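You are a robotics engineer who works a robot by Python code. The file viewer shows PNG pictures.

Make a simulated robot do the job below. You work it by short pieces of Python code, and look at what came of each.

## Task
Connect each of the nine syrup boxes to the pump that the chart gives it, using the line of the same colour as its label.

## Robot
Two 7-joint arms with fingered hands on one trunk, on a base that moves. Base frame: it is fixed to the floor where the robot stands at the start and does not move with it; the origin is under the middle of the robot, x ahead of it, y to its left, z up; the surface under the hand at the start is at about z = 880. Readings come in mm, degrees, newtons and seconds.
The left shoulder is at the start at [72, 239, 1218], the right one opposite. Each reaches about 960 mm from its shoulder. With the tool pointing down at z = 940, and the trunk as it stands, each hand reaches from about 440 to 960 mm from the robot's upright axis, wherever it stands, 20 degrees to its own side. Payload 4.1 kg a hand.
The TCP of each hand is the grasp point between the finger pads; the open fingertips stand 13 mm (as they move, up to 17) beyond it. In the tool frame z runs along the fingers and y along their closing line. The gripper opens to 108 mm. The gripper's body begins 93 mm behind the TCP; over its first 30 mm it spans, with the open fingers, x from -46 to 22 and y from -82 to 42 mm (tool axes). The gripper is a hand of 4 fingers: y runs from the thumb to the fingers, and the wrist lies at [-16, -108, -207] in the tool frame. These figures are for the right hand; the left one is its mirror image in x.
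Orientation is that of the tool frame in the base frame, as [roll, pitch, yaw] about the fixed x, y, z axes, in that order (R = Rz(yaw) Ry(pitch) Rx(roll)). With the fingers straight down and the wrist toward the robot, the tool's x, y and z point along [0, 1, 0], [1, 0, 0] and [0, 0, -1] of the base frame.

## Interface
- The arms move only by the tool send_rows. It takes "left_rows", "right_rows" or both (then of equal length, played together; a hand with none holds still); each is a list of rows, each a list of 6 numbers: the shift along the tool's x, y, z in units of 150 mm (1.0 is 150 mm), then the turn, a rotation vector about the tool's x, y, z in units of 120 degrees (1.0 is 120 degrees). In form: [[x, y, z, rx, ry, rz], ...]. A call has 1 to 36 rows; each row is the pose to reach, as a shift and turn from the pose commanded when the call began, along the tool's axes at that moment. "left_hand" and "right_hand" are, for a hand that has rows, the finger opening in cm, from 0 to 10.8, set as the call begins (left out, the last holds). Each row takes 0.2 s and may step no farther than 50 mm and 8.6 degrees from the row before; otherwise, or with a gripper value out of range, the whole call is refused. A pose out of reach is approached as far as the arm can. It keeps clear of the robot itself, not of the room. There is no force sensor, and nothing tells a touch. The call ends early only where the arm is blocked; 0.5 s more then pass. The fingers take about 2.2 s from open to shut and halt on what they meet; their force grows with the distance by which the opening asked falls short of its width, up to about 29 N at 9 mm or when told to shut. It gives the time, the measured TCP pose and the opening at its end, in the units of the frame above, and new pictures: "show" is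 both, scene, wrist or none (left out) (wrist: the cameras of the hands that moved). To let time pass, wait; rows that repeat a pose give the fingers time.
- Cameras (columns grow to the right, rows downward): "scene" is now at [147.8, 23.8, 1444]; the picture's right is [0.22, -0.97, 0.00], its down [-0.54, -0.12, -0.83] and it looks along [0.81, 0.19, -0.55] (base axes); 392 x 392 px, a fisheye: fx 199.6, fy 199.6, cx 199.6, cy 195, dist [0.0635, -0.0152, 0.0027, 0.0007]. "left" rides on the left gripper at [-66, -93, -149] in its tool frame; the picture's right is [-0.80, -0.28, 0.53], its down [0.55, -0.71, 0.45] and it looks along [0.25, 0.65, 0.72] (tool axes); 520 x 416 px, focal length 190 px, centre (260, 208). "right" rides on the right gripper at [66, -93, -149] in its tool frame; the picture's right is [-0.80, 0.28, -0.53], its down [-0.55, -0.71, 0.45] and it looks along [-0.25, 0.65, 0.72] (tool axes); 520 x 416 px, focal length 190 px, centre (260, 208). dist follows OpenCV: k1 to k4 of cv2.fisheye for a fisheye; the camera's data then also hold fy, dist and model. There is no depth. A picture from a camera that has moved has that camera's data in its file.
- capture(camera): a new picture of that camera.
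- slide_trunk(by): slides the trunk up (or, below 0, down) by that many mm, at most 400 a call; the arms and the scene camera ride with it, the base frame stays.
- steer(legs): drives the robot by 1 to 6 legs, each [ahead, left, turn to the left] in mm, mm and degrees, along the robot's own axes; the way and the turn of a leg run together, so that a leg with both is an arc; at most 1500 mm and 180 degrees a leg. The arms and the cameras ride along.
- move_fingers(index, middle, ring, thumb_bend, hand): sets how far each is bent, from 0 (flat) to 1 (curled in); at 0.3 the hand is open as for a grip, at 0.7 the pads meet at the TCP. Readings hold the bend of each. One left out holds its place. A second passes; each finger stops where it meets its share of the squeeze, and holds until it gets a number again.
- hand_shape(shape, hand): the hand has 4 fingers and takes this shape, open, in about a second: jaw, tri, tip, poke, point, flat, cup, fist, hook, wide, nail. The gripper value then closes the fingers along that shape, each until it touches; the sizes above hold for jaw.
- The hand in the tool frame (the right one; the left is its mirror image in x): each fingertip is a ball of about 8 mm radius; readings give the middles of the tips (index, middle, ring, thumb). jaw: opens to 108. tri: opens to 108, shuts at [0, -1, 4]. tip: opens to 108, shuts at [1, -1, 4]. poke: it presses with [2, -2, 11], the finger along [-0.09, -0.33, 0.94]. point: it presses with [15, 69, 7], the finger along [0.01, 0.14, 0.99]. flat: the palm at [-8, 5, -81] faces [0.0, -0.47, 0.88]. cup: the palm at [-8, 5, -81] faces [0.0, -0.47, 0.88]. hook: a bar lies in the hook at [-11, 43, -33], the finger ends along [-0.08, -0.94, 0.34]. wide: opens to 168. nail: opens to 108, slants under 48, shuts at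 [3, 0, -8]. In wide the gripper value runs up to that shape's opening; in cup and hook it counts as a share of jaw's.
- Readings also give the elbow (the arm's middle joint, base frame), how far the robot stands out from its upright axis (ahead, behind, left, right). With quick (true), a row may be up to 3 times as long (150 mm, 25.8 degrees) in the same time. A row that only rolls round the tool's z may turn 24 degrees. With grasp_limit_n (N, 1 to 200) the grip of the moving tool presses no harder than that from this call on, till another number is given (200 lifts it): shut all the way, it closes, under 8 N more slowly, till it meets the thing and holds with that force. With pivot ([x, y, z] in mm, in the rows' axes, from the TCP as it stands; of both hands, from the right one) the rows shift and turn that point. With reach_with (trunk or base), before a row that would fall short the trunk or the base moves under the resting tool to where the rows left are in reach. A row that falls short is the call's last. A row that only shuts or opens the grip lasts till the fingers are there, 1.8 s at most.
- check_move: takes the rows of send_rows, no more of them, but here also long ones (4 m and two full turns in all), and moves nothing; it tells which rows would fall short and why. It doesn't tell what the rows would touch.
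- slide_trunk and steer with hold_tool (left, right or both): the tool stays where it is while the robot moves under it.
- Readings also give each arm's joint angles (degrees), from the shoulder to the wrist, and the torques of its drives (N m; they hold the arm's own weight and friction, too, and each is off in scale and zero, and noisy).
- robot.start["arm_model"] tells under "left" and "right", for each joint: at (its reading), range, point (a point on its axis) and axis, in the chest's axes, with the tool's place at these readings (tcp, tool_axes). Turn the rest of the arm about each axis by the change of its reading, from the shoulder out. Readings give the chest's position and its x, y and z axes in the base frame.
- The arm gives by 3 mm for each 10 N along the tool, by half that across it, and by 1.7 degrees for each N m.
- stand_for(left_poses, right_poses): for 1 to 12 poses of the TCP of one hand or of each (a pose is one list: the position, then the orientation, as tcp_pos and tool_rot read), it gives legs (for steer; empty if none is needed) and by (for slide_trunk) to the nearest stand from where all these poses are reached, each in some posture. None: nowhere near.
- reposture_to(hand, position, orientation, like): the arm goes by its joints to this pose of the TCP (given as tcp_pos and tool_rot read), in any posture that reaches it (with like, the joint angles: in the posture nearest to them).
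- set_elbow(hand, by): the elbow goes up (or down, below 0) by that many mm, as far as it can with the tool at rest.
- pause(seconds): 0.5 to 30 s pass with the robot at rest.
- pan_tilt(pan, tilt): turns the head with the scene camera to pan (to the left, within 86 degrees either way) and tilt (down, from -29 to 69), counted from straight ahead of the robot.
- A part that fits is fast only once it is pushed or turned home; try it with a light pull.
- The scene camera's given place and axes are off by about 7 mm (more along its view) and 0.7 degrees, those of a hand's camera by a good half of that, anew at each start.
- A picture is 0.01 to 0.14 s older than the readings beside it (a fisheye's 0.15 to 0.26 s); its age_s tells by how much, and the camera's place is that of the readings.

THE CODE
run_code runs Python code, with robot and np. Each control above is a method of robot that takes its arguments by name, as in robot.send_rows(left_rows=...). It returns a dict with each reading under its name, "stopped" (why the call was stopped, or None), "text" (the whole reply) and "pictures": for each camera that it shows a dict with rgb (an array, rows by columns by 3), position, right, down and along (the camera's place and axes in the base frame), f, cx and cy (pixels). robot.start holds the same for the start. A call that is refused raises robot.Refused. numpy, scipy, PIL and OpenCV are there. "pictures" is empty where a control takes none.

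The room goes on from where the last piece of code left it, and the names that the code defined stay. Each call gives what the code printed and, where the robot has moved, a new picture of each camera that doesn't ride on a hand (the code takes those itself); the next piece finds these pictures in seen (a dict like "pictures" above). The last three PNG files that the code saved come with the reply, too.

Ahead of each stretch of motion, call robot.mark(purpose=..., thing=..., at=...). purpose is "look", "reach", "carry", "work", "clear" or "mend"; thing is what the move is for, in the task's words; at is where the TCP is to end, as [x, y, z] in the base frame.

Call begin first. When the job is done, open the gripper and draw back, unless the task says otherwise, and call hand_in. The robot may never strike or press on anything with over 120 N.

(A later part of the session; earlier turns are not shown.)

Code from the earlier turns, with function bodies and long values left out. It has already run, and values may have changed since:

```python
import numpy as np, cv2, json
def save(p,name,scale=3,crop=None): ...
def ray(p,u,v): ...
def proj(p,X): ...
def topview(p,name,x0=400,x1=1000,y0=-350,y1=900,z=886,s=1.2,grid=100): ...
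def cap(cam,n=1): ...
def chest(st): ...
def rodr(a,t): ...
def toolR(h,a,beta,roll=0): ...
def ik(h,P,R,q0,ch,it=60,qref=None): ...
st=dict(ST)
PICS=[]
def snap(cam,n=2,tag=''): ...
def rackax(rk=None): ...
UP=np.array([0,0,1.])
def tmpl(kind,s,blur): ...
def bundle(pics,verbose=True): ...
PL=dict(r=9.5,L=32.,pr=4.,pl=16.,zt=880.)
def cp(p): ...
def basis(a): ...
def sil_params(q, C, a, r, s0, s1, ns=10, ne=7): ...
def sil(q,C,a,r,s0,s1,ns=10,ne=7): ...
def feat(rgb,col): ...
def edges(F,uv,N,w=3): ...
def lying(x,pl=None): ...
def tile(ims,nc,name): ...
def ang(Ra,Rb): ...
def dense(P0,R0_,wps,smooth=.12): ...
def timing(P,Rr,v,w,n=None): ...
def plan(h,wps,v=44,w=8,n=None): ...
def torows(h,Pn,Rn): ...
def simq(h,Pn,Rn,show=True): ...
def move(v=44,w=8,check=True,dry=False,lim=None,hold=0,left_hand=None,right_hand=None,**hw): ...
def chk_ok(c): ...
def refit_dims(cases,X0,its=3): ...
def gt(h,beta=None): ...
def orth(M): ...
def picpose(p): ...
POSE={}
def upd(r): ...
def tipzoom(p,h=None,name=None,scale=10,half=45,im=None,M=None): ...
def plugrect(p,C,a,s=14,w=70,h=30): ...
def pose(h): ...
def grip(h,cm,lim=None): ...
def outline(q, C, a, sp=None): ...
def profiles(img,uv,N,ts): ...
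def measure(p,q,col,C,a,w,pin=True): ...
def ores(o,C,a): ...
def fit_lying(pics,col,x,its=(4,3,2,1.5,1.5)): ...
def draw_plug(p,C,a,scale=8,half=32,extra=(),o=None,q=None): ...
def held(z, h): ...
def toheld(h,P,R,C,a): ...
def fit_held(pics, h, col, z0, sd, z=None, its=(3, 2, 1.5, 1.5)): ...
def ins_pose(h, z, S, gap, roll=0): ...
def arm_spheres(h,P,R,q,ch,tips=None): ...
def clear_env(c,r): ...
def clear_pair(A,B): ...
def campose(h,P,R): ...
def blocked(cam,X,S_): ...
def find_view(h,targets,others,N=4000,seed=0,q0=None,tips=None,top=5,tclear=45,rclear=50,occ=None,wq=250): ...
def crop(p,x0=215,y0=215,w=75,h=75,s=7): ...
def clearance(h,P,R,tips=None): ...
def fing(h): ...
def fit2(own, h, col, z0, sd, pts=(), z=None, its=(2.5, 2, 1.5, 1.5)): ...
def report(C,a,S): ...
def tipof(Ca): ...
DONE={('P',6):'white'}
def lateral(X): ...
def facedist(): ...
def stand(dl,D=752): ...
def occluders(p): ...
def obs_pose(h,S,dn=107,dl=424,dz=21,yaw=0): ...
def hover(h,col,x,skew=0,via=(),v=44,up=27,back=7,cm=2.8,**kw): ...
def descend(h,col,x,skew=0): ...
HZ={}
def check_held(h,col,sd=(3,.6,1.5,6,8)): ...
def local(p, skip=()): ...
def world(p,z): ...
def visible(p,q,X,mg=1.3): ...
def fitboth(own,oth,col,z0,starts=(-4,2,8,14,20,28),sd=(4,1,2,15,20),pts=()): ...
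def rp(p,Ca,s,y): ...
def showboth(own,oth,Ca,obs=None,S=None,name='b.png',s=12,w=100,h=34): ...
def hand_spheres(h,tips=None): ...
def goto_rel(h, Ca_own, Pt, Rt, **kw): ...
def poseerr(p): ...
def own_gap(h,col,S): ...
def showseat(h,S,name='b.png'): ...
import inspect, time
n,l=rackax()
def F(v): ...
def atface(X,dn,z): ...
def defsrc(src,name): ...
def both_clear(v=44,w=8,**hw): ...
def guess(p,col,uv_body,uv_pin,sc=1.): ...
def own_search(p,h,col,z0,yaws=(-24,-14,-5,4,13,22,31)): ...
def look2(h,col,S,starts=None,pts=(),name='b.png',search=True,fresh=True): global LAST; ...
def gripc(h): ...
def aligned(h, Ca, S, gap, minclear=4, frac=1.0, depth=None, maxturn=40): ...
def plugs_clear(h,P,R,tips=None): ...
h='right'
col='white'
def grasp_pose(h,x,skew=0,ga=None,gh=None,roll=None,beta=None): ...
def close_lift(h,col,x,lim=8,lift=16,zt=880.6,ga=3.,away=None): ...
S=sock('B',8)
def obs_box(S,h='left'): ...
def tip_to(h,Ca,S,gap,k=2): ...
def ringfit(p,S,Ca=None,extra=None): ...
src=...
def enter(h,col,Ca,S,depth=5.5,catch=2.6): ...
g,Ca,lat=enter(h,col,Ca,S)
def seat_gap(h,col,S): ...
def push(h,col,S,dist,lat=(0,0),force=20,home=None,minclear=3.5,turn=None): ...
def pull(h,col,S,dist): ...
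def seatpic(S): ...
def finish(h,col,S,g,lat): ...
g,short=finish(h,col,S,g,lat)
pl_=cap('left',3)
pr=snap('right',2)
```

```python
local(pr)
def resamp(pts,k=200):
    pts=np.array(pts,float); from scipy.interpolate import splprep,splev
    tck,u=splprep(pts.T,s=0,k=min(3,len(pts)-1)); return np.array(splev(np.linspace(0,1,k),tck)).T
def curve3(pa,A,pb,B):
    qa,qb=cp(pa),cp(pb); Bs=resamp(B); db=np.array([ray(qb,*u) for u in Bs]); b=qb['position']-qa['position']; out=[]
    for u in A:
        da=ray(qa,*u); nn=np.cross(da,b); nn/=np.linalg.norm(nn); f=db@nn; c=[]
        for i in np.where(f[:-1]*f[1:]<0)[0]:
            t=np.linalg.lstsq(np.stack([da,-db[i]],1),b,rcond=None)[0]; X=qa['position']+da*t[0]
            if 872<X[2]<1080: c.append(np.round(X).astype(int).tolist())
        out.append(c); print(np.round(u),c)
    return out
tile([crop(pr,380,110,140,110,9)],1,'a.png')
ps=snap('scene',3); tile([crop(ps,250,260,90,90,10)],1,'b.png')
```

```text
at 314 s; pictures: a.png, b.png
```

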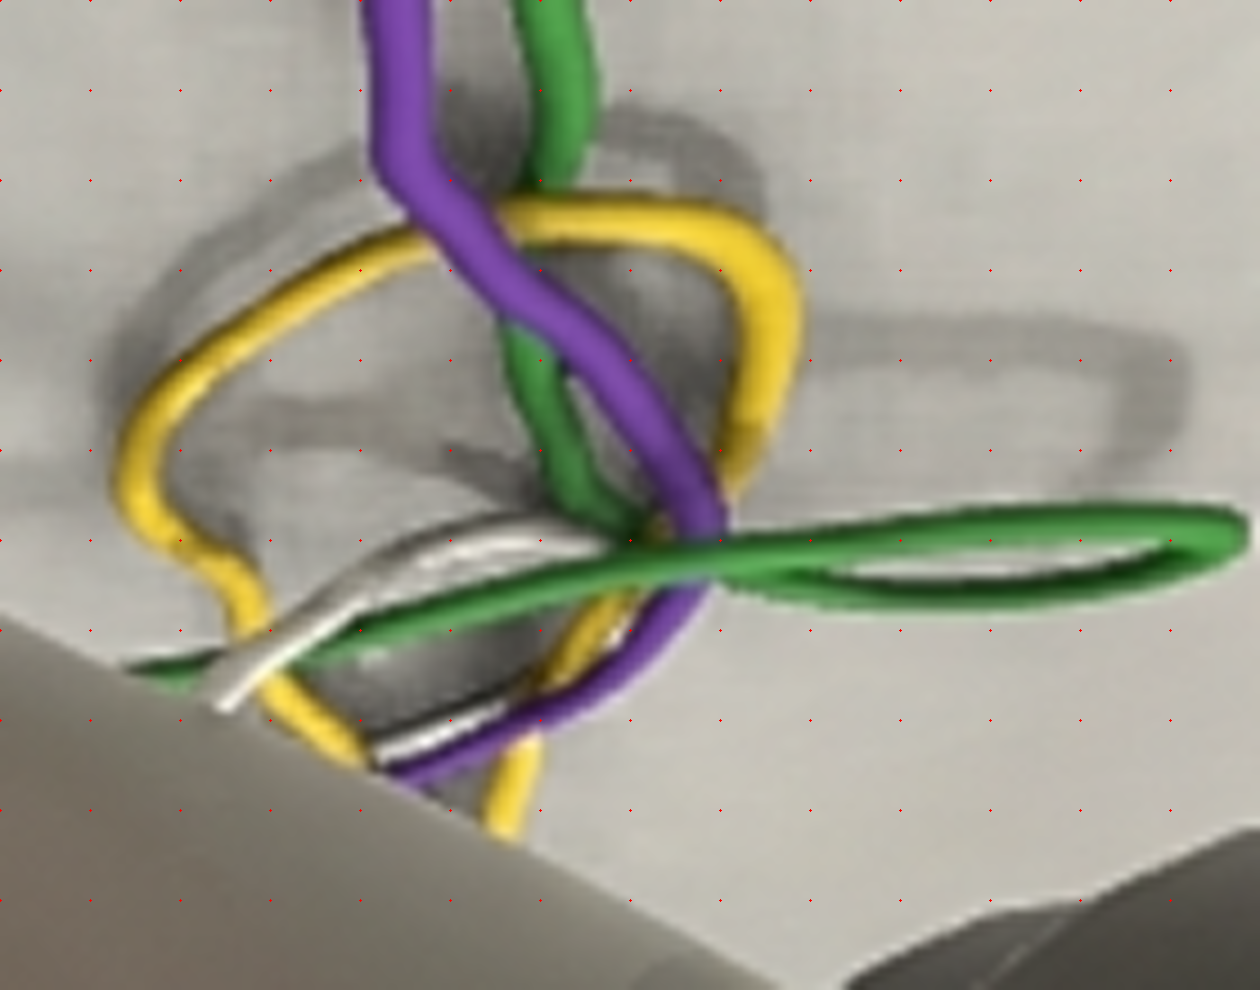

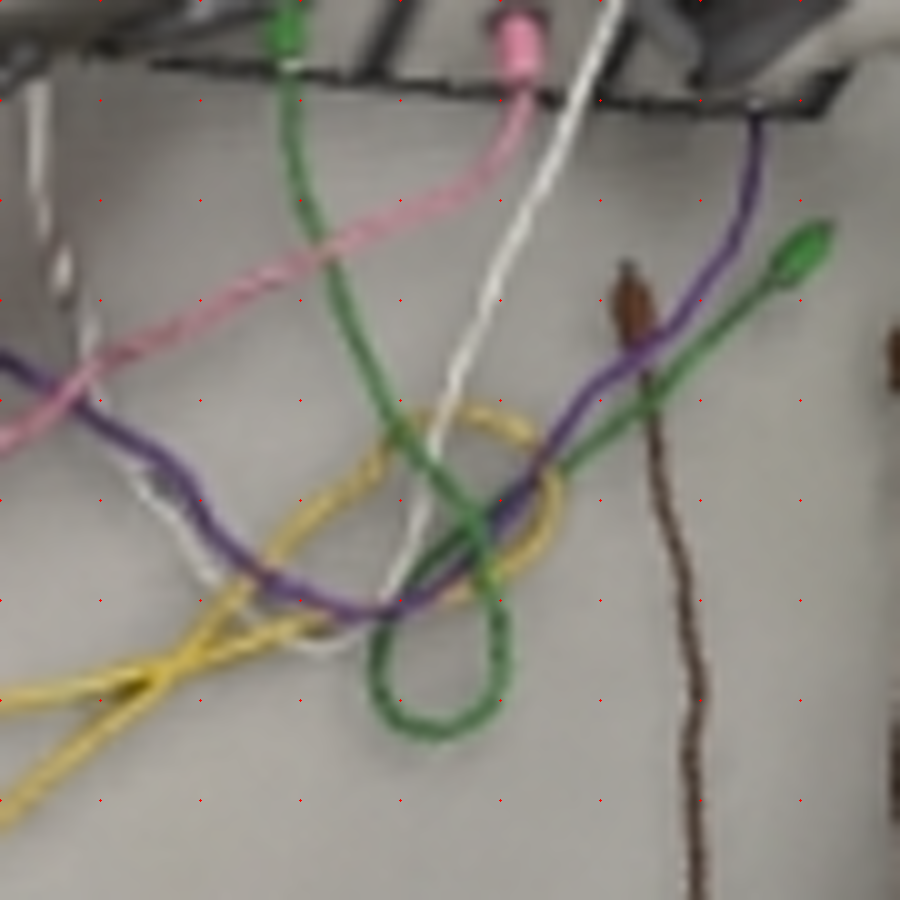

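```python
Lp=lambda L:[(350+(u+.5)/8-.5,250+(v+.5)/8-.5) for u,v in L]
Rp=lambda L:[(380+(u+.5)/9-.5,110+(v+.5)/9-.5) for u,v in L]
print('yellow'); Y3=curve3(pl_,Lp([(325,620),(320,510),(268,340),(300,255),(380,205),(470,193),(600,250),(680,320),(725,420),(738,510),(745,620),(660,790)]),pr,Rp([(360,760),(290,700),(245,610),(170,545),(137,470),(175,385),(260,320),(390,245),(540,222),(680,230),(750,255),(772,320),(745,440),(660,560),(580,650),(515,770)]))
print('purple'); P3=curve3(pl_,Lp([(485,30),(520,140),(570,260),(625,390),(670,500),(705,620),(715,740),(680,860),(600,930)]),pr,Rp([(395,0),(405,90),(408,160),(470,240),(540,310),(620,385),(680,470),(700,530),(660,630),(580,700),(480,745),(400,775)]))
print('green free'); G3=curve3(pl_,Lp([(555,30),(565,170),(545,300),(560,440),(595,610)]),pr,Rp([(545,0),(565,90),(555,180),(530,330),(550,410),(575,490),(640,535)]))
print('green P7'); G4=curve3(pl_,Lp([(150,335),(300,415),(440,455),(580,485),(720,550),(850,640),(1000,750),(1150,875),(1203,1000)]),pr,Rp([(130,675),(300,655),(420,615),(560,575),(700,555),(850,540),(1000,525),(1130,520),(1220,535)]))
```

```text
yellow
[390. 327.] [[740, 27, 893]]
[390. 313.] [[754, 15, 897]]
[383. 292.] [[781, 0, 895], [782, -3, 885]]
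[387. 281.] [[787, -11, 913], [790, -18, 893]]
[397. 275.] [[784, -20, 938], [790, -38, 894]]
[408. 274.] [[784, -54, 894]]
[425. 281.] [[765, -63, 895], [761, -38, 948]]
[435. 290.] [[749, -63, 895], [748, -47, 929]]
[440. 302.] [[734, -53, 898], [734, -50, 904]]
[442. 313.] []
[443. 327.] []
[432. 348.] [[700, 1, 893]]
purple
[410. 253.] [[804, -75, 910]]
[415. 267.] [[785, -64, 906], [778, -35, 964]]
[421. 282.] [[765, -53, 903], [761, -30, 953]]
[428. 298.] [[745, -43, 900], [744, -26, 941]]
[433. 312.] [[729, -34, 901], [730, -23, 927]]
[438. 327.] [[714, -23, 901], [715, -20, 908]]
[439. 342.] [[701, -12, 893], [701, -12, 894]]
[435. 357.] [[692, 8, 898]]
[425. 366.] [[691, 26, 899]]
green free
[419. 253.] [[799, -90, 901]]
[420. 271.] [[779, -74, 888], [778, -70, 897], [776, -58, 920]]
[418. 287.] []
[420. 305.] [[744, -33, 886]]
[424. 326.] [[722, -14, 887]]
green P7
[368. 291.] []
[387. 301.] [[766, 12, 917]]
[405. 306.] [[750, -3, 916]]
[422. 310.] [[737, -19, 914]]
[440. 318.] [[721, -29, 913]]
[456. 330.] [[704, -34, 910]]
[475. 343.] [[685, -40, 907]]
[493. 359.] [[667, -42, 906]]
[500. 375.] []
at 314 s; pictures: none, as the robot has not moved
```

```python
h='right'; P,R=pose(h); u=R@gt(h)[1]; P1=P-n*20+u*28
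robot.mark(purpose='clear',thing='white line, coconut box',at=F(P1))
grip(h,2.7)
X=np.array([746,-61.5,894.]); Rg=toolR(h,lying([0,0,-12])[1],22,0); Pg=X-Rg@gripc(h)
wp=[(P1,R),(np.array([835,-115,1020.]),toolR(h,lying([0,0,0])[1],28,45)),(Pg+[8,-12,70],Rg),(Pg+[0,0,34],Rg)]
o=both_clear(right=wp,v=32); assert o[:,0].min()>20
robot.mark(purpose='reach',thing='yellow line, its loop in the tangle',at=F(Pg))
move(right=wp,v=32,right_hand=2.7)
p=snap(h,2,'over yellow loop'); pl_=snap('left',2); local(pl_)
tile([crop(p,200,200,110,110,7),crop(pl_,370,250,110,110,7)],2,'a.png'); save(pl_,'b.png',2)
print(proj(cp(p),X),proj(cp(pl_),X))
```

```text
right opening 26.6 tips [[0.9, 21.9, -6.3], [-9.1, -3.7, -52.3], [-26.9, -8.4, -60.7], [0.1, -22.1, -9.4]] t 316.0
arms, rack, table, plugs: [[179, 194, 195, 195, 195, 196, 198, 201, 194, 165, 132, 103, 78, 63, 62, 60, 61], [20, 39, 53, 67, 81, 95, 109, 123, 137, 148, 155, 158, 161, 163, 165, 170, 172], [118, 117, 116, 114, 113, 112, 112, 113, 113, 110, 105, 99, 91, 84, 74, 47, 38], [10, 26, 32, 42, 54, 66, 78, 90, 101, 108, 116, 128, 141, 150, 151, 153, 154]]
right at [745.9  -62.82 918.37] off [-1.21 -1.09 -0.5 ] 0.2 deg open 26.6 q [  10   11  -27   94  -27 -111  137] elbow z 1056.6
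[254.62 260.29] [435.32 291.85]
at 320 s; pictures: scene, a.png, b.png
```

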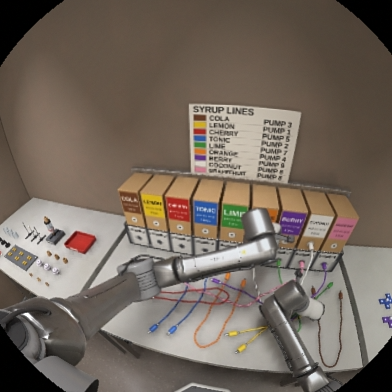

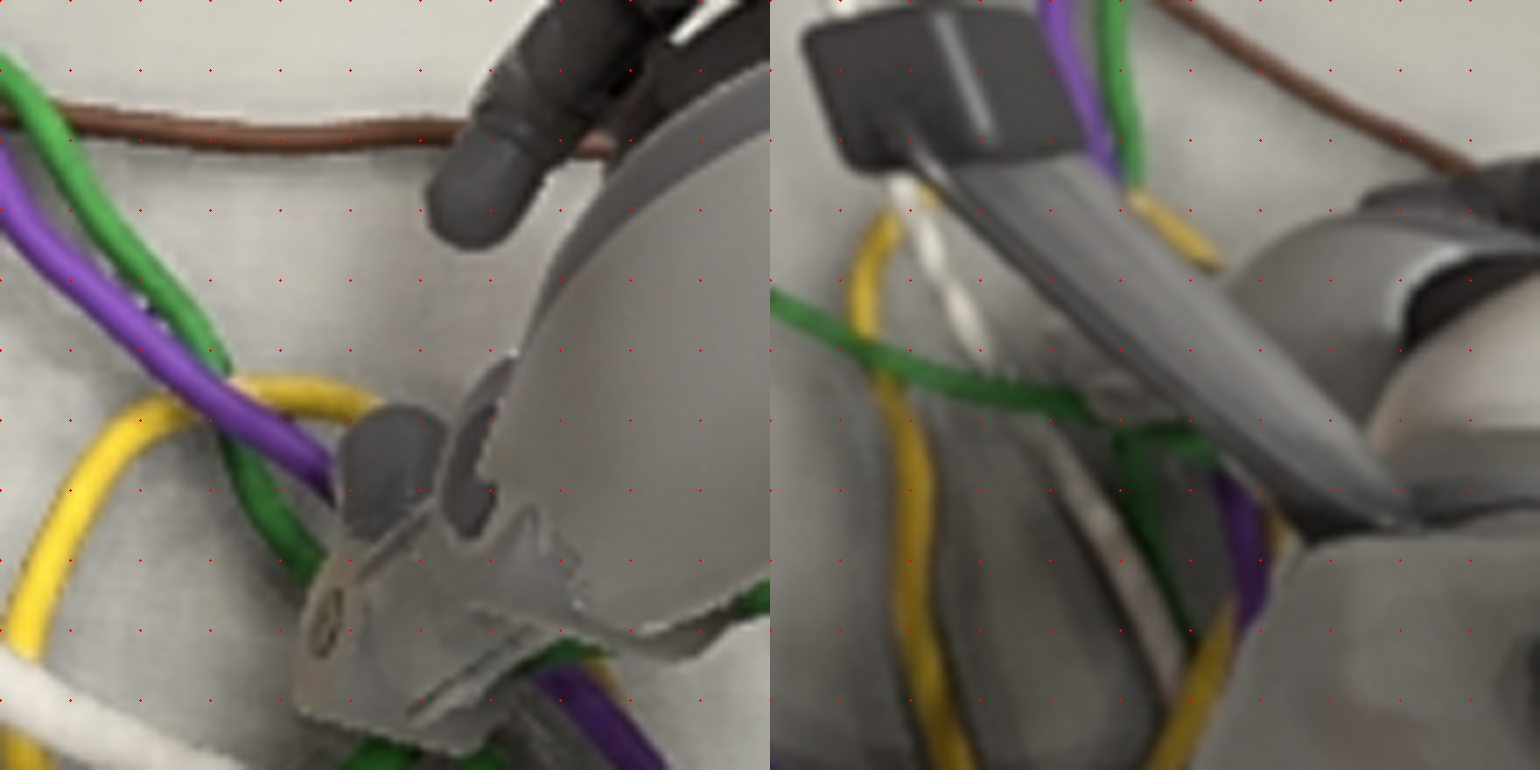

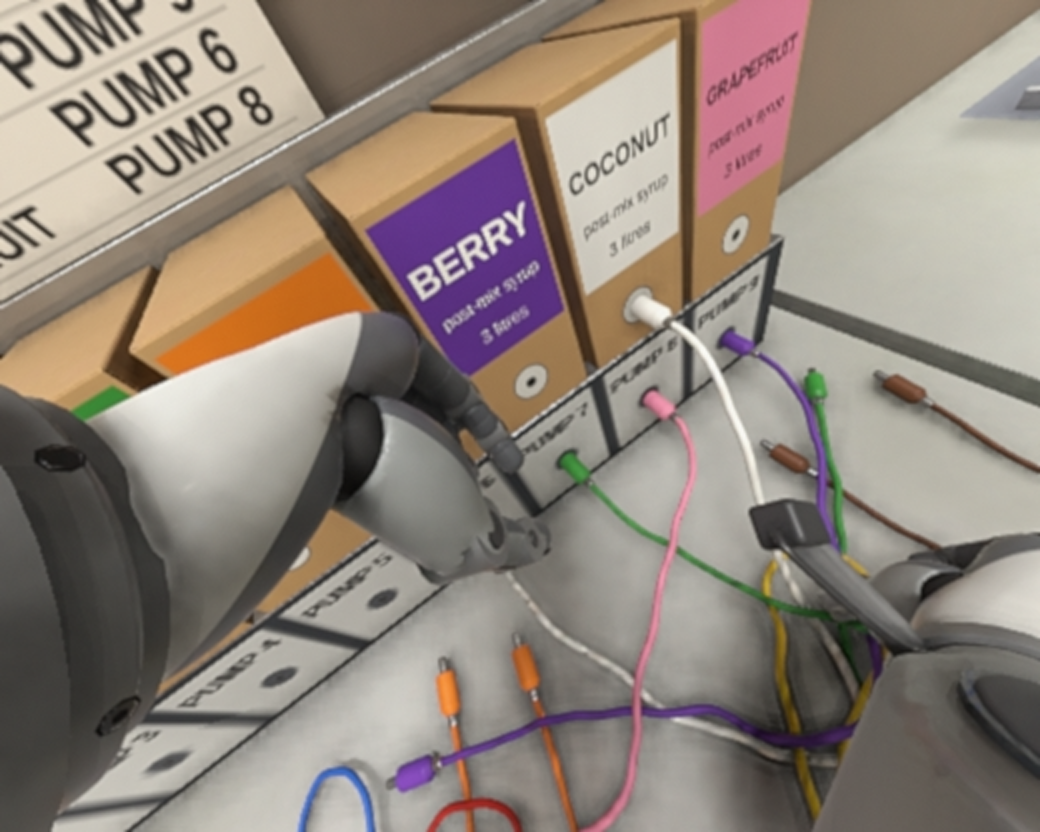

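```python
Pg2=Pg+Rg[:,1]*5; Pg2[2]=885
move(right=[(Pg2+UP*14,Rg),(Pg2,Rg)],v=10,right_hand=2.0)
p=snap(h,2,'at yellow loop'); pl_=snap('left',1)
tile([crop(p,200,200,110,110,9)],1,'a.png'); print(fing(h))
```

```text
right at [747.29 -66.07 885.3 ] off [1.22 0.55 0.3 ] 0.4 deg open 21.6 q [   9   11  -27   89  -27 -106  140] elbow z 1055.0
t 321.3 open 21.6 idx [1.7, 17.8, -8.0] th [0.8, -18.3, -9.8] mid z -50.7
at 321 s; pictures: scene, a.png
```

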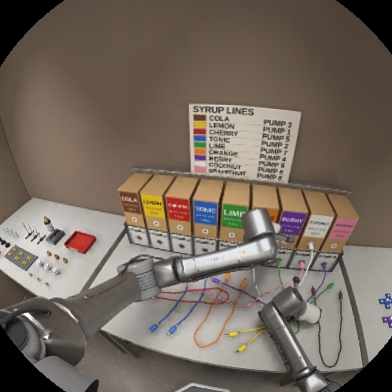

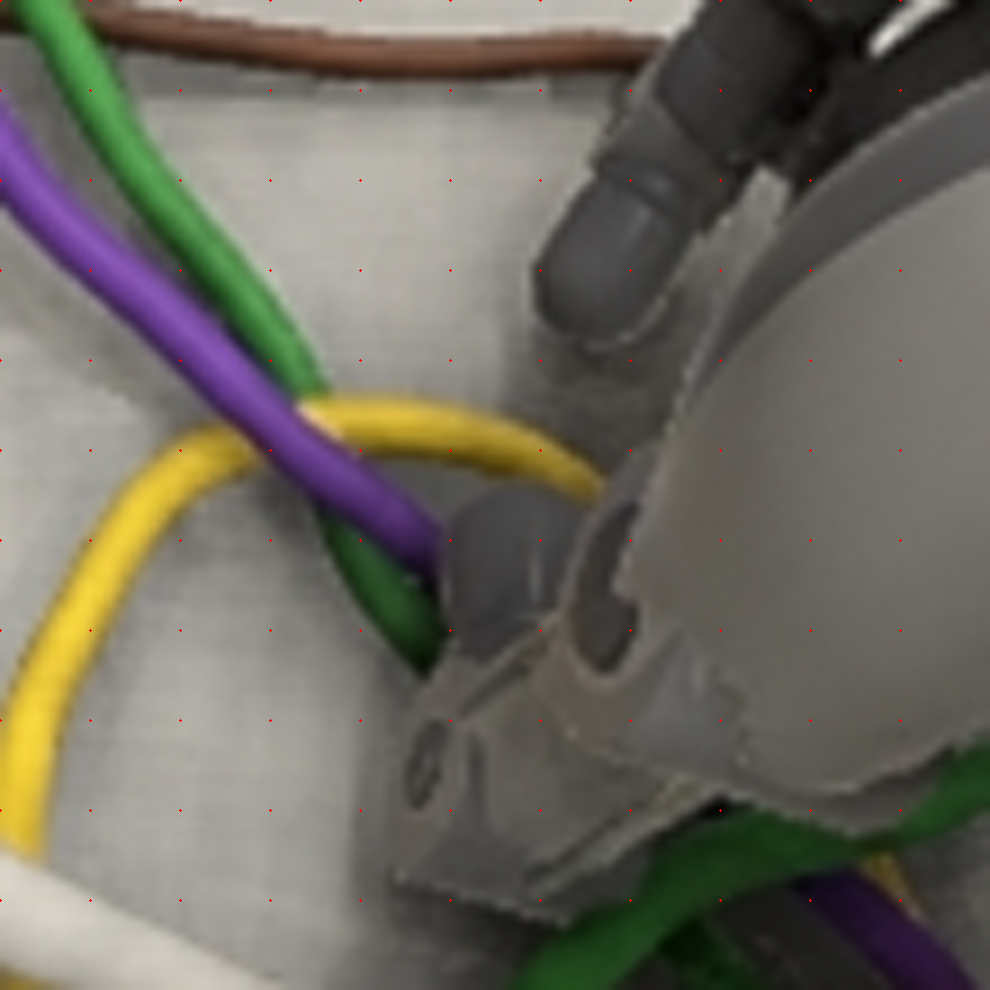

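```python
P,R=pose(h)
upd(robot.send_rows(right_rows=torows(h,[P-UP*2.5]*6,[R]*6),right_hand=0,grasp_limit_n=10)); print(fing(h),pose(h)[0])
p0=snap(h,1,'pinch yellow')
robot.mark(purpose='work',thing='yellow line, draw it out of the tangle',at=[735,-400,940])
P,R=pose(h); move(right=[(P+[0,-10,8],R),(P+[-3,-45,22],R)],v=14); print(fing(h))
p=snap(h,1,'drawn'); pl_=snap('left',1)
tile([crop(p0,200,200,110,110,7),crop(p,200,200,110,110,7)],2,'a.png'); tile([crop(pl_,350,250,170,166,6)],1,'b.png')
```

```text
t 323.0 open 0.2 idx [3.6, 6.1, -5.3] th [1.8, -10.4, -8.7] mid z -54.0 [747.08 -66.76 884.63]
right at [ 743.4  -111.45  903.87] off [-0.68  0.31 -2.76] 0.1 deg open 0.2 q [   7   15  -24   94  -25 -106  136] elbow z 1058.8
t 324.6 open 0.2 idx [3.6, 6.1, -5.3] th [1.6, -10.3, -8.2] mid z -63.4
at 325 s; pictures: scene, a.png, b.png
```

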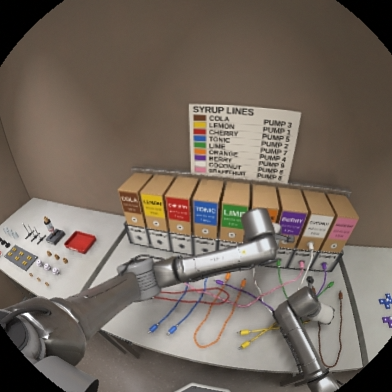

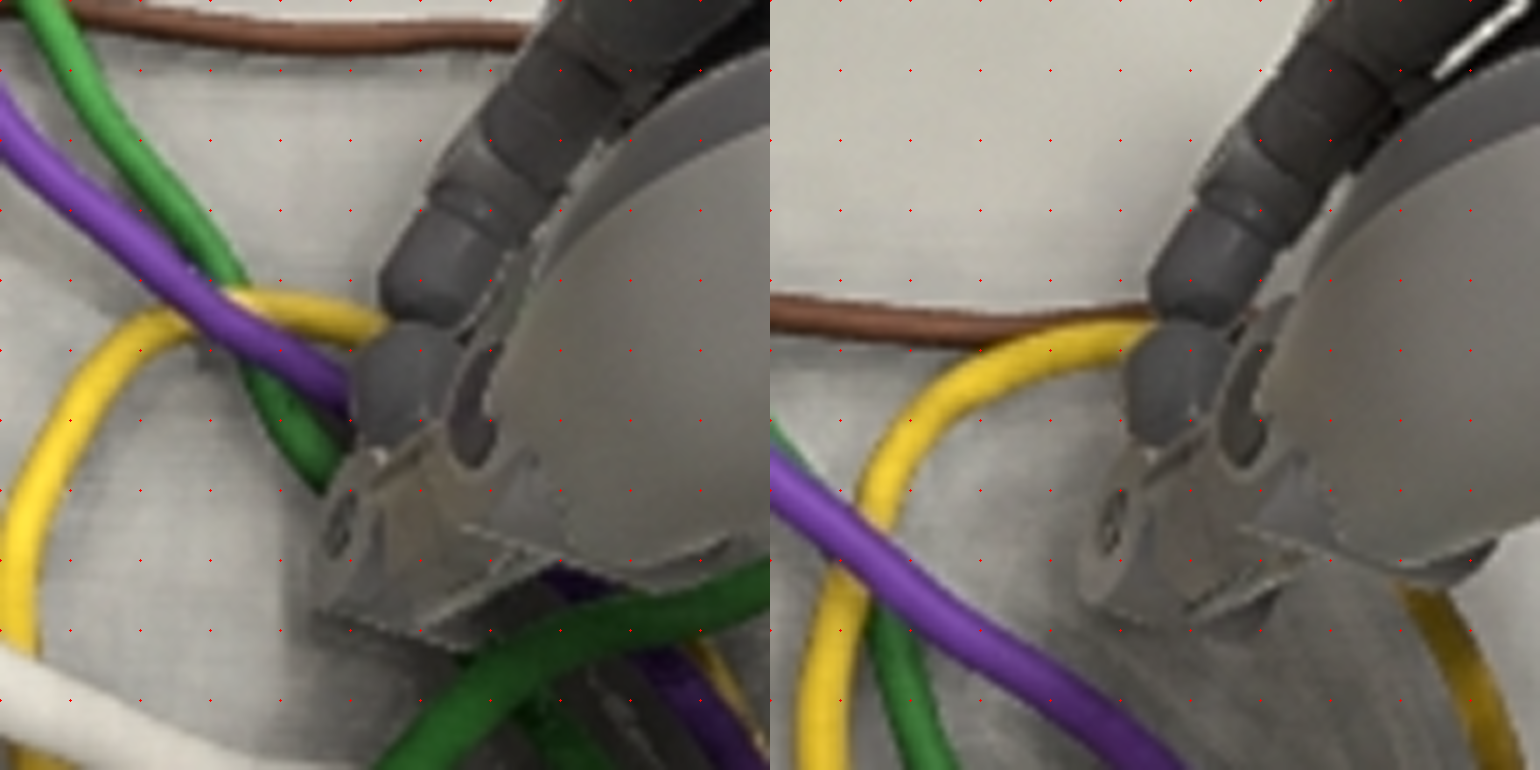

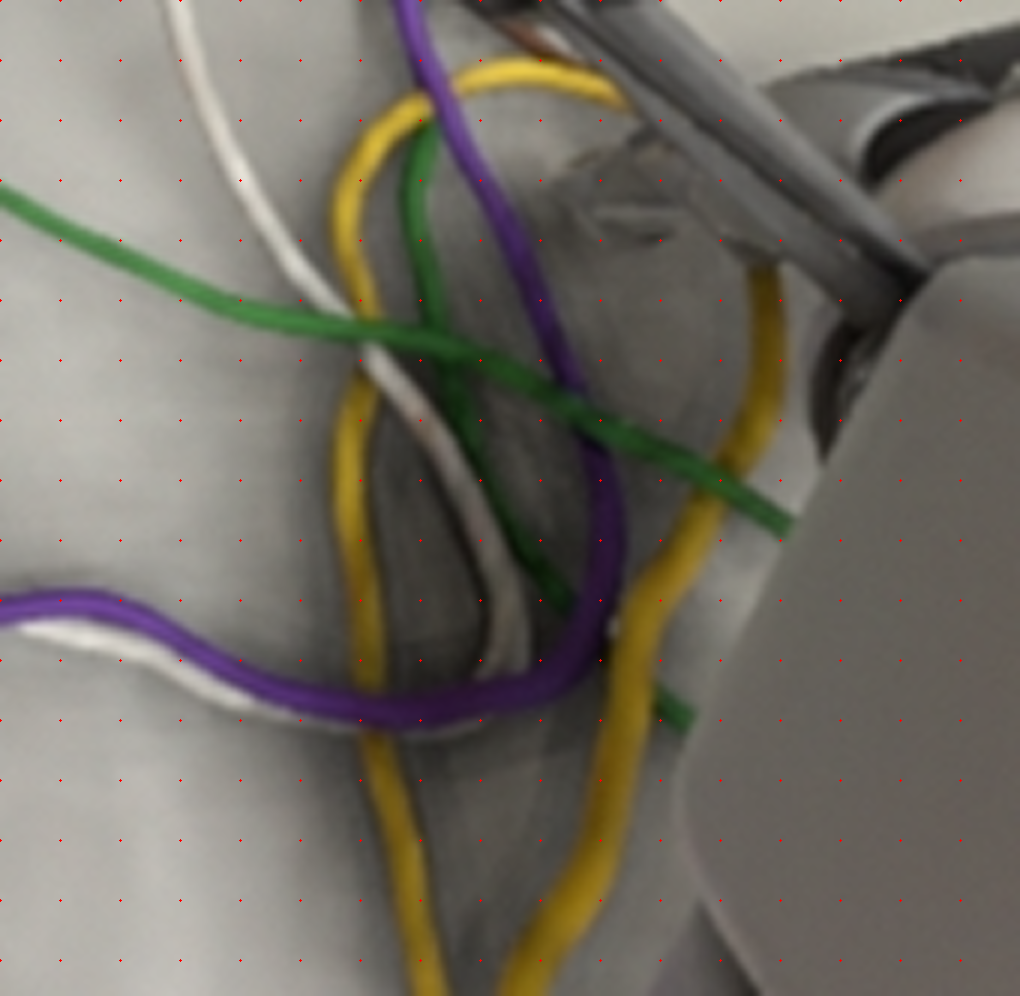

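```python
P,R=pose(h); move(right=[(np.array([738,-270,915.]),R)],v=18); print(fing(h))
p=snap(h,1,'drawn'); pl_=snap('left',1); ps=snap('scene',1)
tile([crop(pl_,350,220,170,196,5)],1,'b.png'); save(p,'a.png',2); topview(cp(ps),'c.png',x0=450,x1=1000,y0=-500,y1=350,s=1.6)
```

```text
right at [ 739.05 -270.68  916.  ] off [ 1.05 -0.68  1.  ] 0.1 deg open 0.2 q [  0  27 -13  97 -15 -96 129] elbow z 1084.3
t 328.1 open 0.2 idx [3.6, 6.1, -5.3] th [1.6, -10.3, -8.2] mid z -63.4
at 328 s; pictures: scene, b.png, a.png, c.png
```

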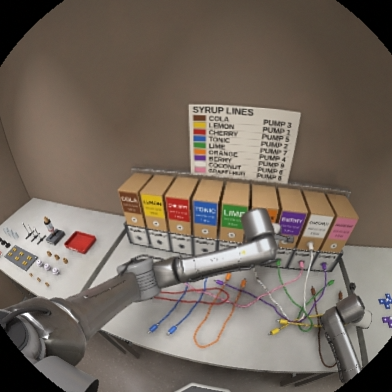

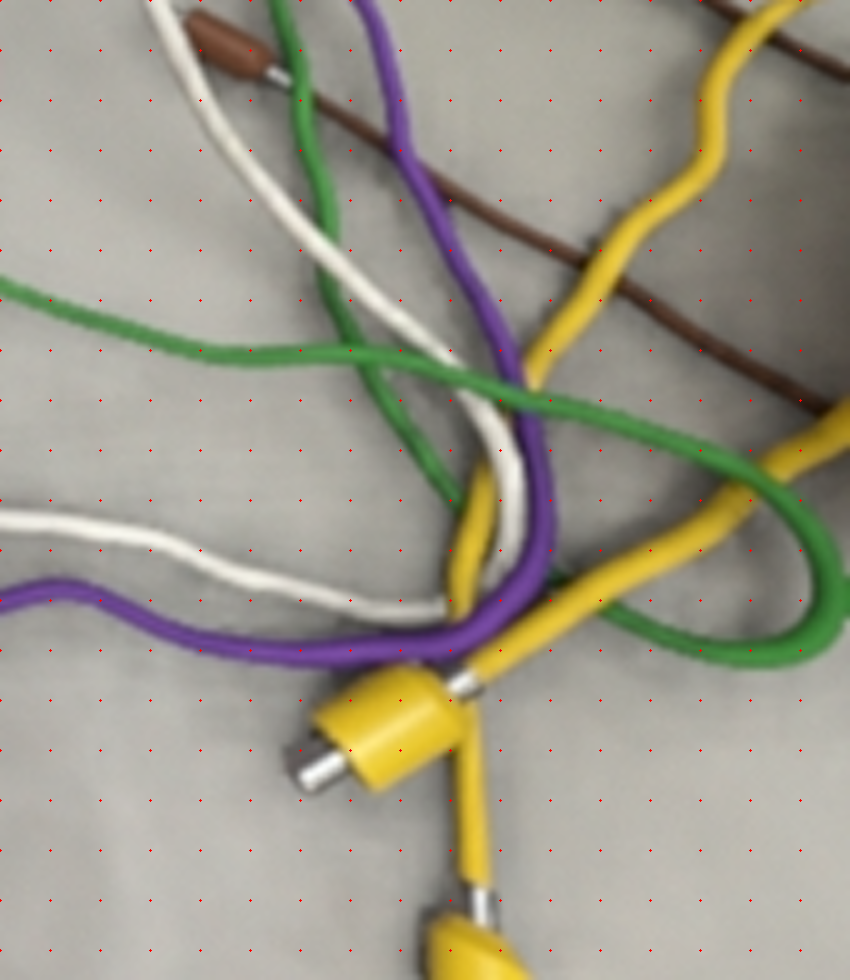

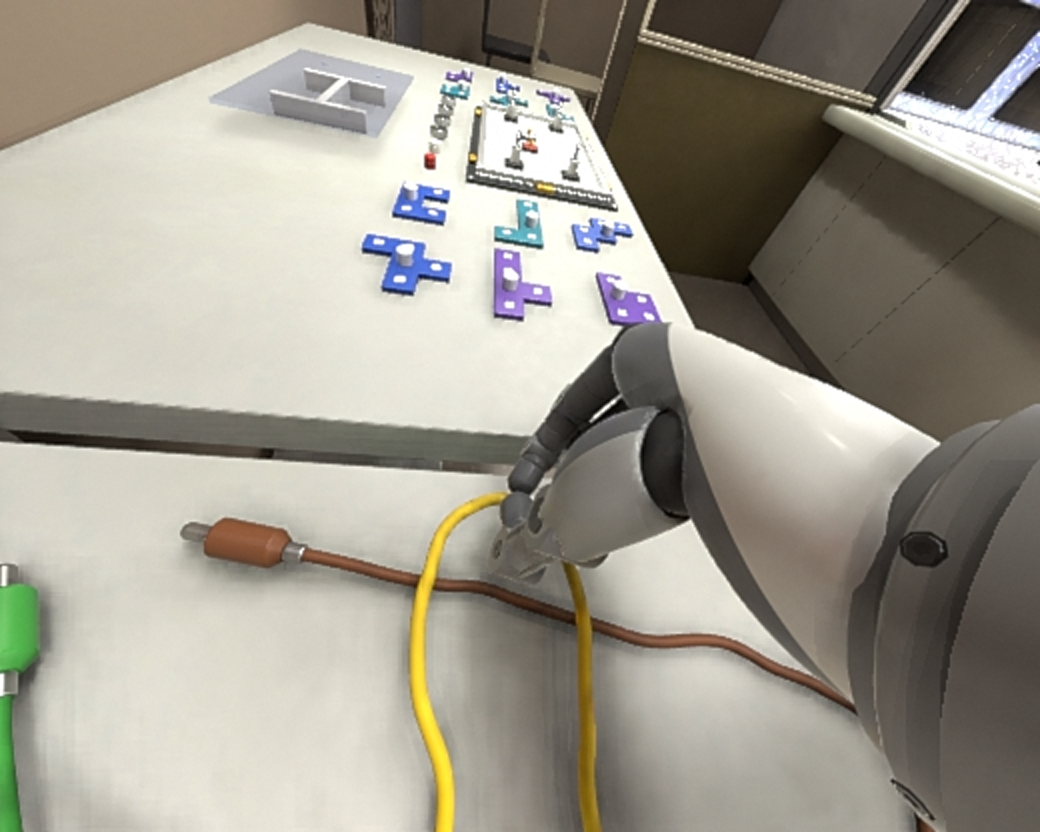

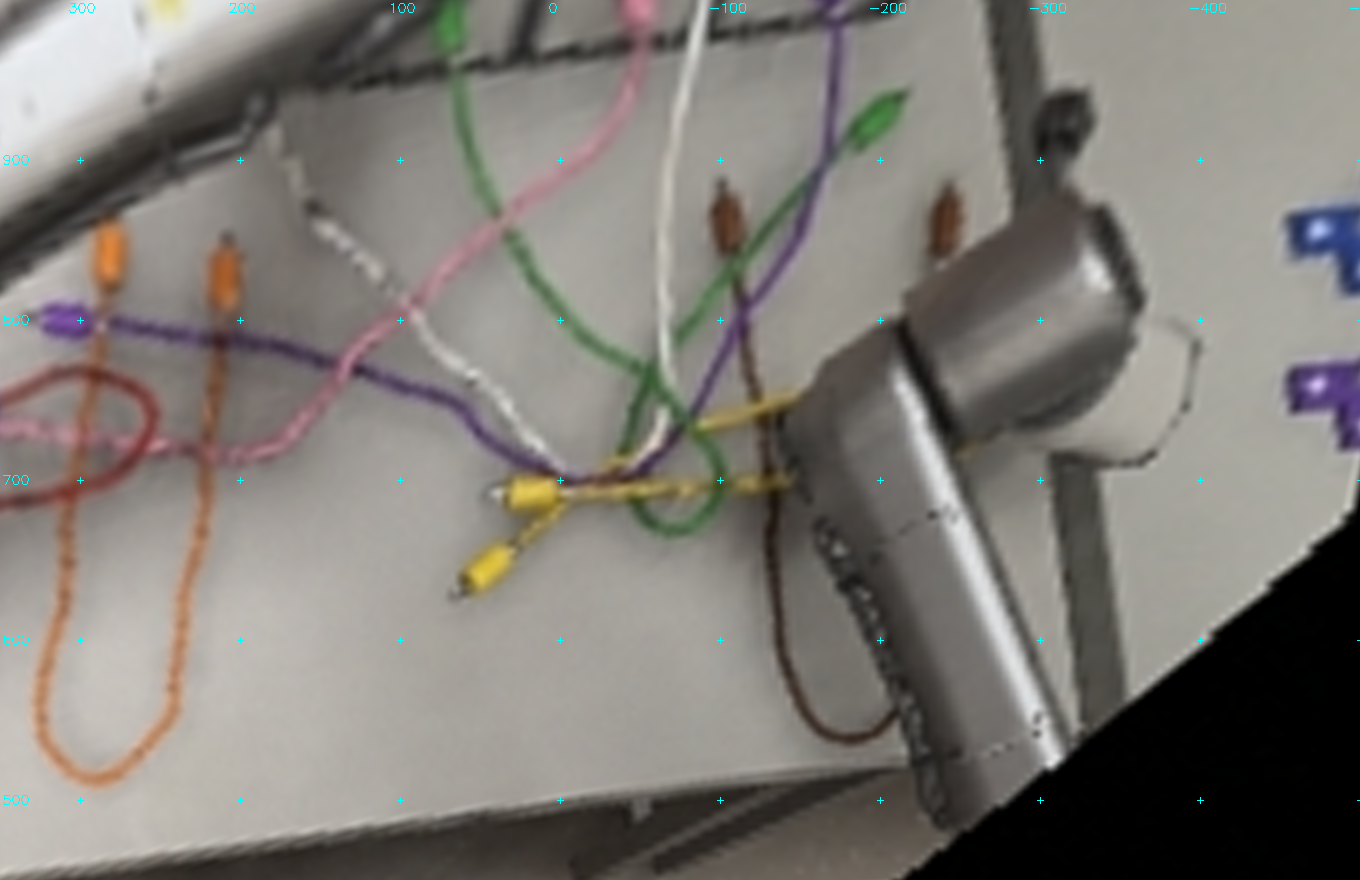

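```python
P,R=pose(h); R2=rodr(UP,np.radians(-8))@R; move(right=[(np.array([730,-345,950.]),R),(np.array([722,-420,968.]),R2)],v=15); print(fing(h))
p=snap(h,1,'drawn'); pl_=snap('left',1); ps=snap('scene',1)
tile([crop(pl_,350,200,170,196,5)],1,'b.png'); topview(cp(ps),'c.png',x0=450,x1=1000,y0=-500,y1=350,s=1.6)
```

```text
right at [ 720.51 -420.12  967.24] off [-1.49 -0.12 -0.76] 0.3 deg open 0.2 q [ -2  37   0  96  -6 -95 125] elbow z 1117.4
t 331.7 open 0.2 idx [3.6, 6.1, -5.3] th [1.6, -10.3, -8.2] mid z -63.4
at 332 s; pictures: scene, b.png, c.png
```

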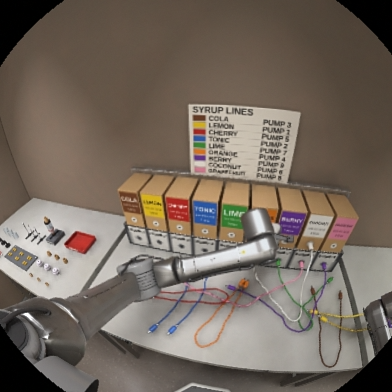

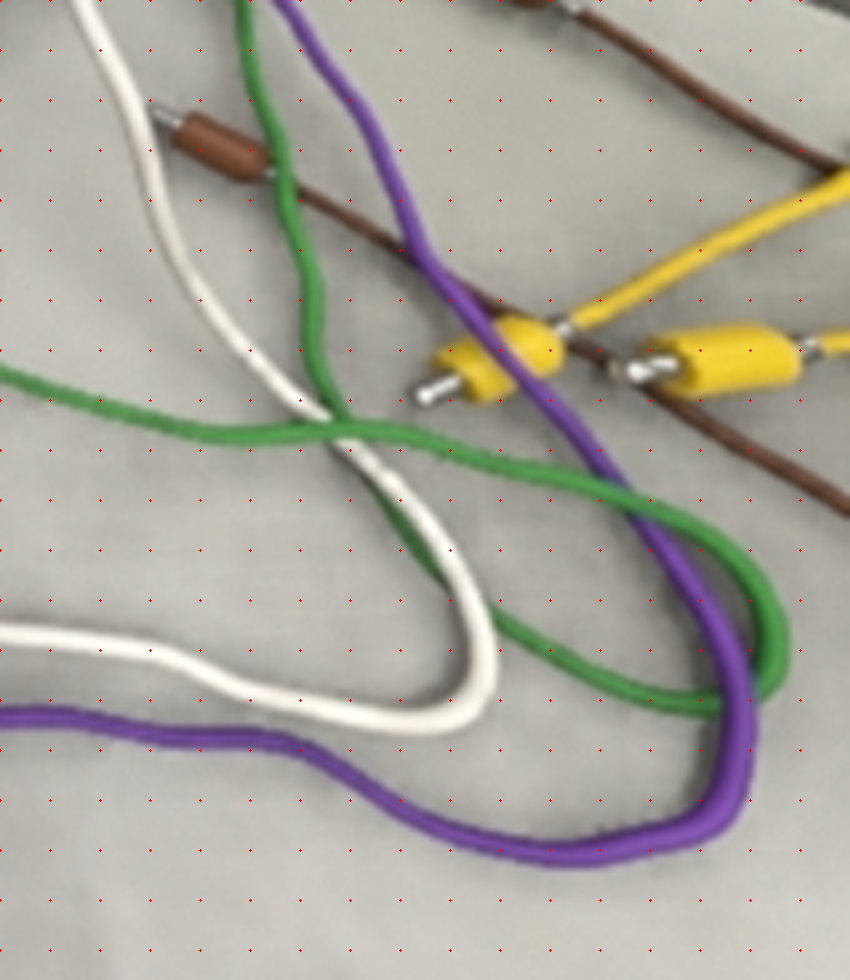

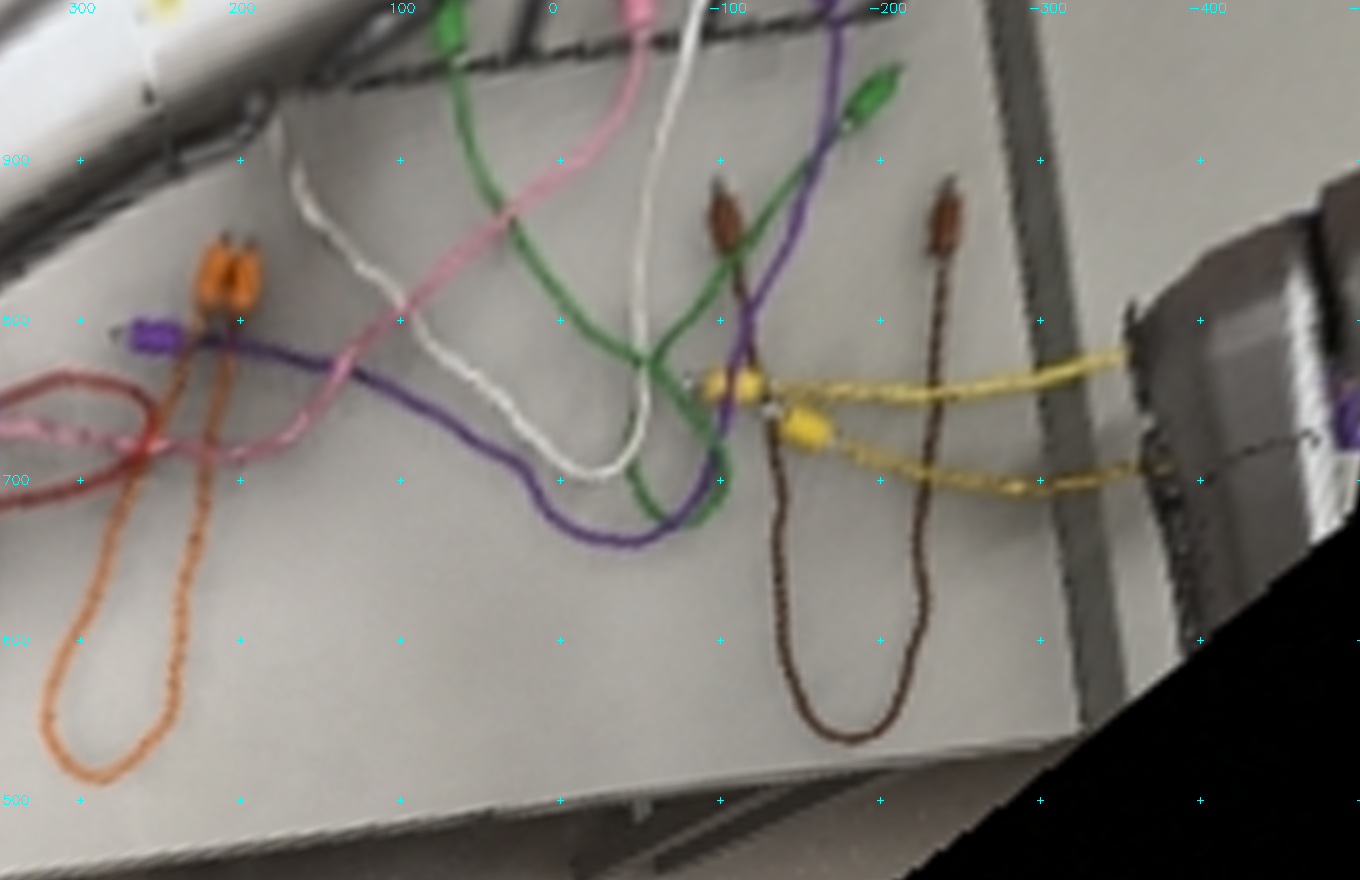

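```python
def RY(yaw,beta=22,roll=0,h='right'): return toolR(h,lying([0,0,yaw])[1],beta,roll)
def rpos(ahead,left,z):
    c,C=chest(st); return np.r_[c[:2]+C[:2,0]*ahead+C[:2,1]*left,z]
ch=chest(st); q0=np.array(st['right_joint angles'])
wp=[(np.array([718,-405,1070.]),RY(-5,28,0)),(np.array([705,-350,1195.]),RY(20,32,-12)),(np.array([690,-240,1295.]),RY(50,30,-25)),(rpos(520,-90,1295),RY(85,20,-35))]
Pl=rpos(560,360,1150); Rl=obs_pose('left',S)[1]
move(right=wp,left=[(Pl,Rl)],v=40,dry=True); o=both_clear(right=wp,left=[(Pl,Rl)],v=40)
sh=np.r_[ch[1][:2,1]*500,0]
for X,R_ in (([770,725,1255],RY(90,20,-30)),([660,715,1060],RY(90,20,-10)),([520,700,895],RY(90,25,0))):
    q,e,er,pts=ik('right',np.array(X)-sh,R_,q0,ch); print(np.round(lateral(np.array(X)-sh)),q.round(),round(e),round(er),pts[3].round())
```

```text
21 rows right hand would fall short: row 12, 13, 14, 15, 16, 17, 18, 19, 20, 21 (row 12: joint 4 at its end (1 is at the shoulder); short by 21.0 mm and 2.0 degrees; the last pose is in reach with the trunk moved by -100.0 mm; with reach_with the robot looks for a place from which the rows are in reach)
left fingertips at the last pose, as now bent (base frame): [[712.0, 603.0, 1144.0], [688.0, 629.0, 1194.0], [686.0, 649.0, 1197.0], [668.0, 610.0, 1143.0]]
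right fingertips at the last pose, as now bent (base frame): [[716.0, 157.0, 1308.0], [678.0, 129.0, 1344.0], [675.0, 109.0, 1344.0], [702.0, 156.0, 1300.0]]
0 [ 719.94 -416.79  988.75] [ -1.67  32.08   6.52  98.66 -10.57 -93.32 115.77] 0 0 elbow [ 329.82 -254.83 1101.87]
3 [ 714.14 -388.85 1103.76] [ -2.92  26.08  18.92 118.97 -10.74 -91.17  88.69] 0 0 elbow [ 315.74 -227.54 1084.83]
6 [ 703.39 -335.53 1203.14] [ -6.01  29.89  21.13 136.55  -0.96 -89.6   73.57] 0 0 elbow [ 297.61 -253.31 1097.93]
9 [ 693.28 -251.08 1276.67] [-12.91  43.27  18.1  143.    10.38 -83.56  74.34] 56 7 elbow [ 267.22 -326.03 1155.09]
12 [ 696.21 -135.05 1294.89] [ -8.61  53.83  -1.3  143.     1.12 -85.02  83.06] 120 15 elbow [ 305.54 -361.6  1197.2 ]
15 [ 703.17  -16.48 1295.  ] [ 11.47  29.41 -21.23 143.   -14.05 -98.98  60.13] 100 15 elbow [ 412.85 -210.96 1099.23]
18 [ 710.15  102.08 1295.  ] [ 17.48  -0.02 -28.75 143.   -28.12 -95.45  34.83] 33 5 elbow [ 420.22  -11.16 1067.87]
20 [ 713.29  155.44 1295.  ] [ 19.87  -1.09 -34.76 143.   -30.06 -93.69  37.05] 2 0 elbow [ 430.6     1.8  1073.48]
0 [ 836.85  142.79 1112.66] [ 51.09  15.18 -55.74  96.94  25.3  -74.02  65.8 ] 0 0 elbow [ 539.38  490.25 1207.7 ]
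3 [ 814.73  214.73 1118.45] [ 50.17  28.04 -58.18 107.89  29.86 -71.99  69.16] 0 0 elbow [ 523.52  571.92 1227.84]
6 [ 792.6   286.67 1124.24] [ 48.24  40.05 -58.41 116.11  33.72 -68.16  69.77] 0 0 elbow [ 492.15  642.76 1252.28]
9 [ 770.47  358.61 1130.03] [ 45.21  51.61 -56.93 121.84  37.9  -62.65  67.97] 0 0 elbow [ 448.11  702.57 1281.  ]
12 [ 748.34  430.55 1135.82] [ 41.26  62.9  -54.31 125.11  43.21 -55.43  63.97] 0 0 elbow [ 395.78  749.75 1315.76]
15 [ 726.22  502.49 1141.61] [ 36.89  73.9  -51.52 125.92  50.4  -46.6   57.72] 0 0 elbow [ 341.76  782.4  1358.27]
18 [ 704.09  574.42 1147.4 ] [ 33.05  84.29 -49.81 124.35  60.84 -36.93  48.16] 0 0 elbow [ 294.12  799.65 1407.06]
20 [ 694.13  606.8  1150.  ] [ 31.67  88.48 -49.37 122.89  67.45 -32.96  41.91] 0 0 elbow [ 276.57  802.8  1428.75]
arms, rack, table, plugs: [[340, 357, 357, 357, 357, 357, 357, 357, 357, 357, 357, 357, 357, 357, 357, 357, 356, 339, 320, 302, 296], [54, 59, 63, 67, 71, 75, 79, 83, 88, 92, 96, 100, 104, 108, 112, 117, 121, 125, 129, 133, 135], [108, 147, 185, 216, 226, 228, 230, 232, 234, 236, 238, 240, 242, 244, 233, 179, 147, 137, 137, 139, 139], [170, 168, 171, 176, 185, 196, 210, 225, 243, 261, 280, 300, 321, 329, 322, 321, 324, 331, 343, 357, 362]]
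[-33. 651.] [ 38.  22. -44. 121.  -9. -83.  70.] 0 0 [ 562. -110. 1159.]
[-28. 540.] [ 18.  20. -50. 121. -10. -80.  73.] 0 0 [ 437. -131. 1081.]
[-25. 400.] [ -5.  22. -56. 113. -20. -58.  81.] 0 0 [ 282. -171. 1060.]
at 332 s; pictures: scene
```

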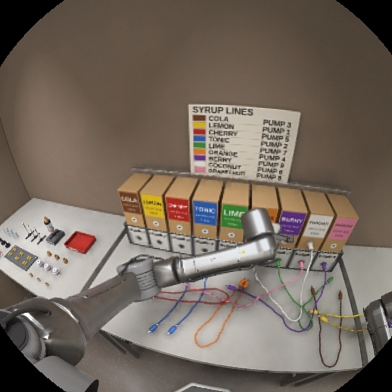

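```python
wp=[(np.array([722,-415,1070.]),RY(-5,26,0)),(np.array([728,-375,1190.]),RY(15,26,-8)),(np.array([738,-320,1290.]),RY(35,24,-15))]
Pl=rpos(620,250,1090)
robot.mark(purpose='carry',thing='yellow line, to the clear end of the table',at=[520,700,895])
move(right=wp,left=[(Pl,Rl)],v=32); print(fing(h))
ps=snap('scene',1); save(ps,'a.png',3); p=snap(h,1); save(p,'b.png',2)
```

```text
right at [ 739.59 -320.31 1290.64] off [ 1.59 -0.31  0.64] 0.5 deg open 0.2 q [ -7  63  18 137  24 -93  89] elbow z 1258.9
left at [ 766.69  505.9  1089.02] off [-1.31  0.32 -0.98] 0.5 deg open 27.4 q [ 26  55 -34 116  49 -58  42] elbow z 1234.0
t 335.8 open 0.2 idx [3.6, 6.1, -5.3] th [1.6, -10.3, -8.2] mid z -63.4
at 340 s; pictures: scene, a.png, b.png
```

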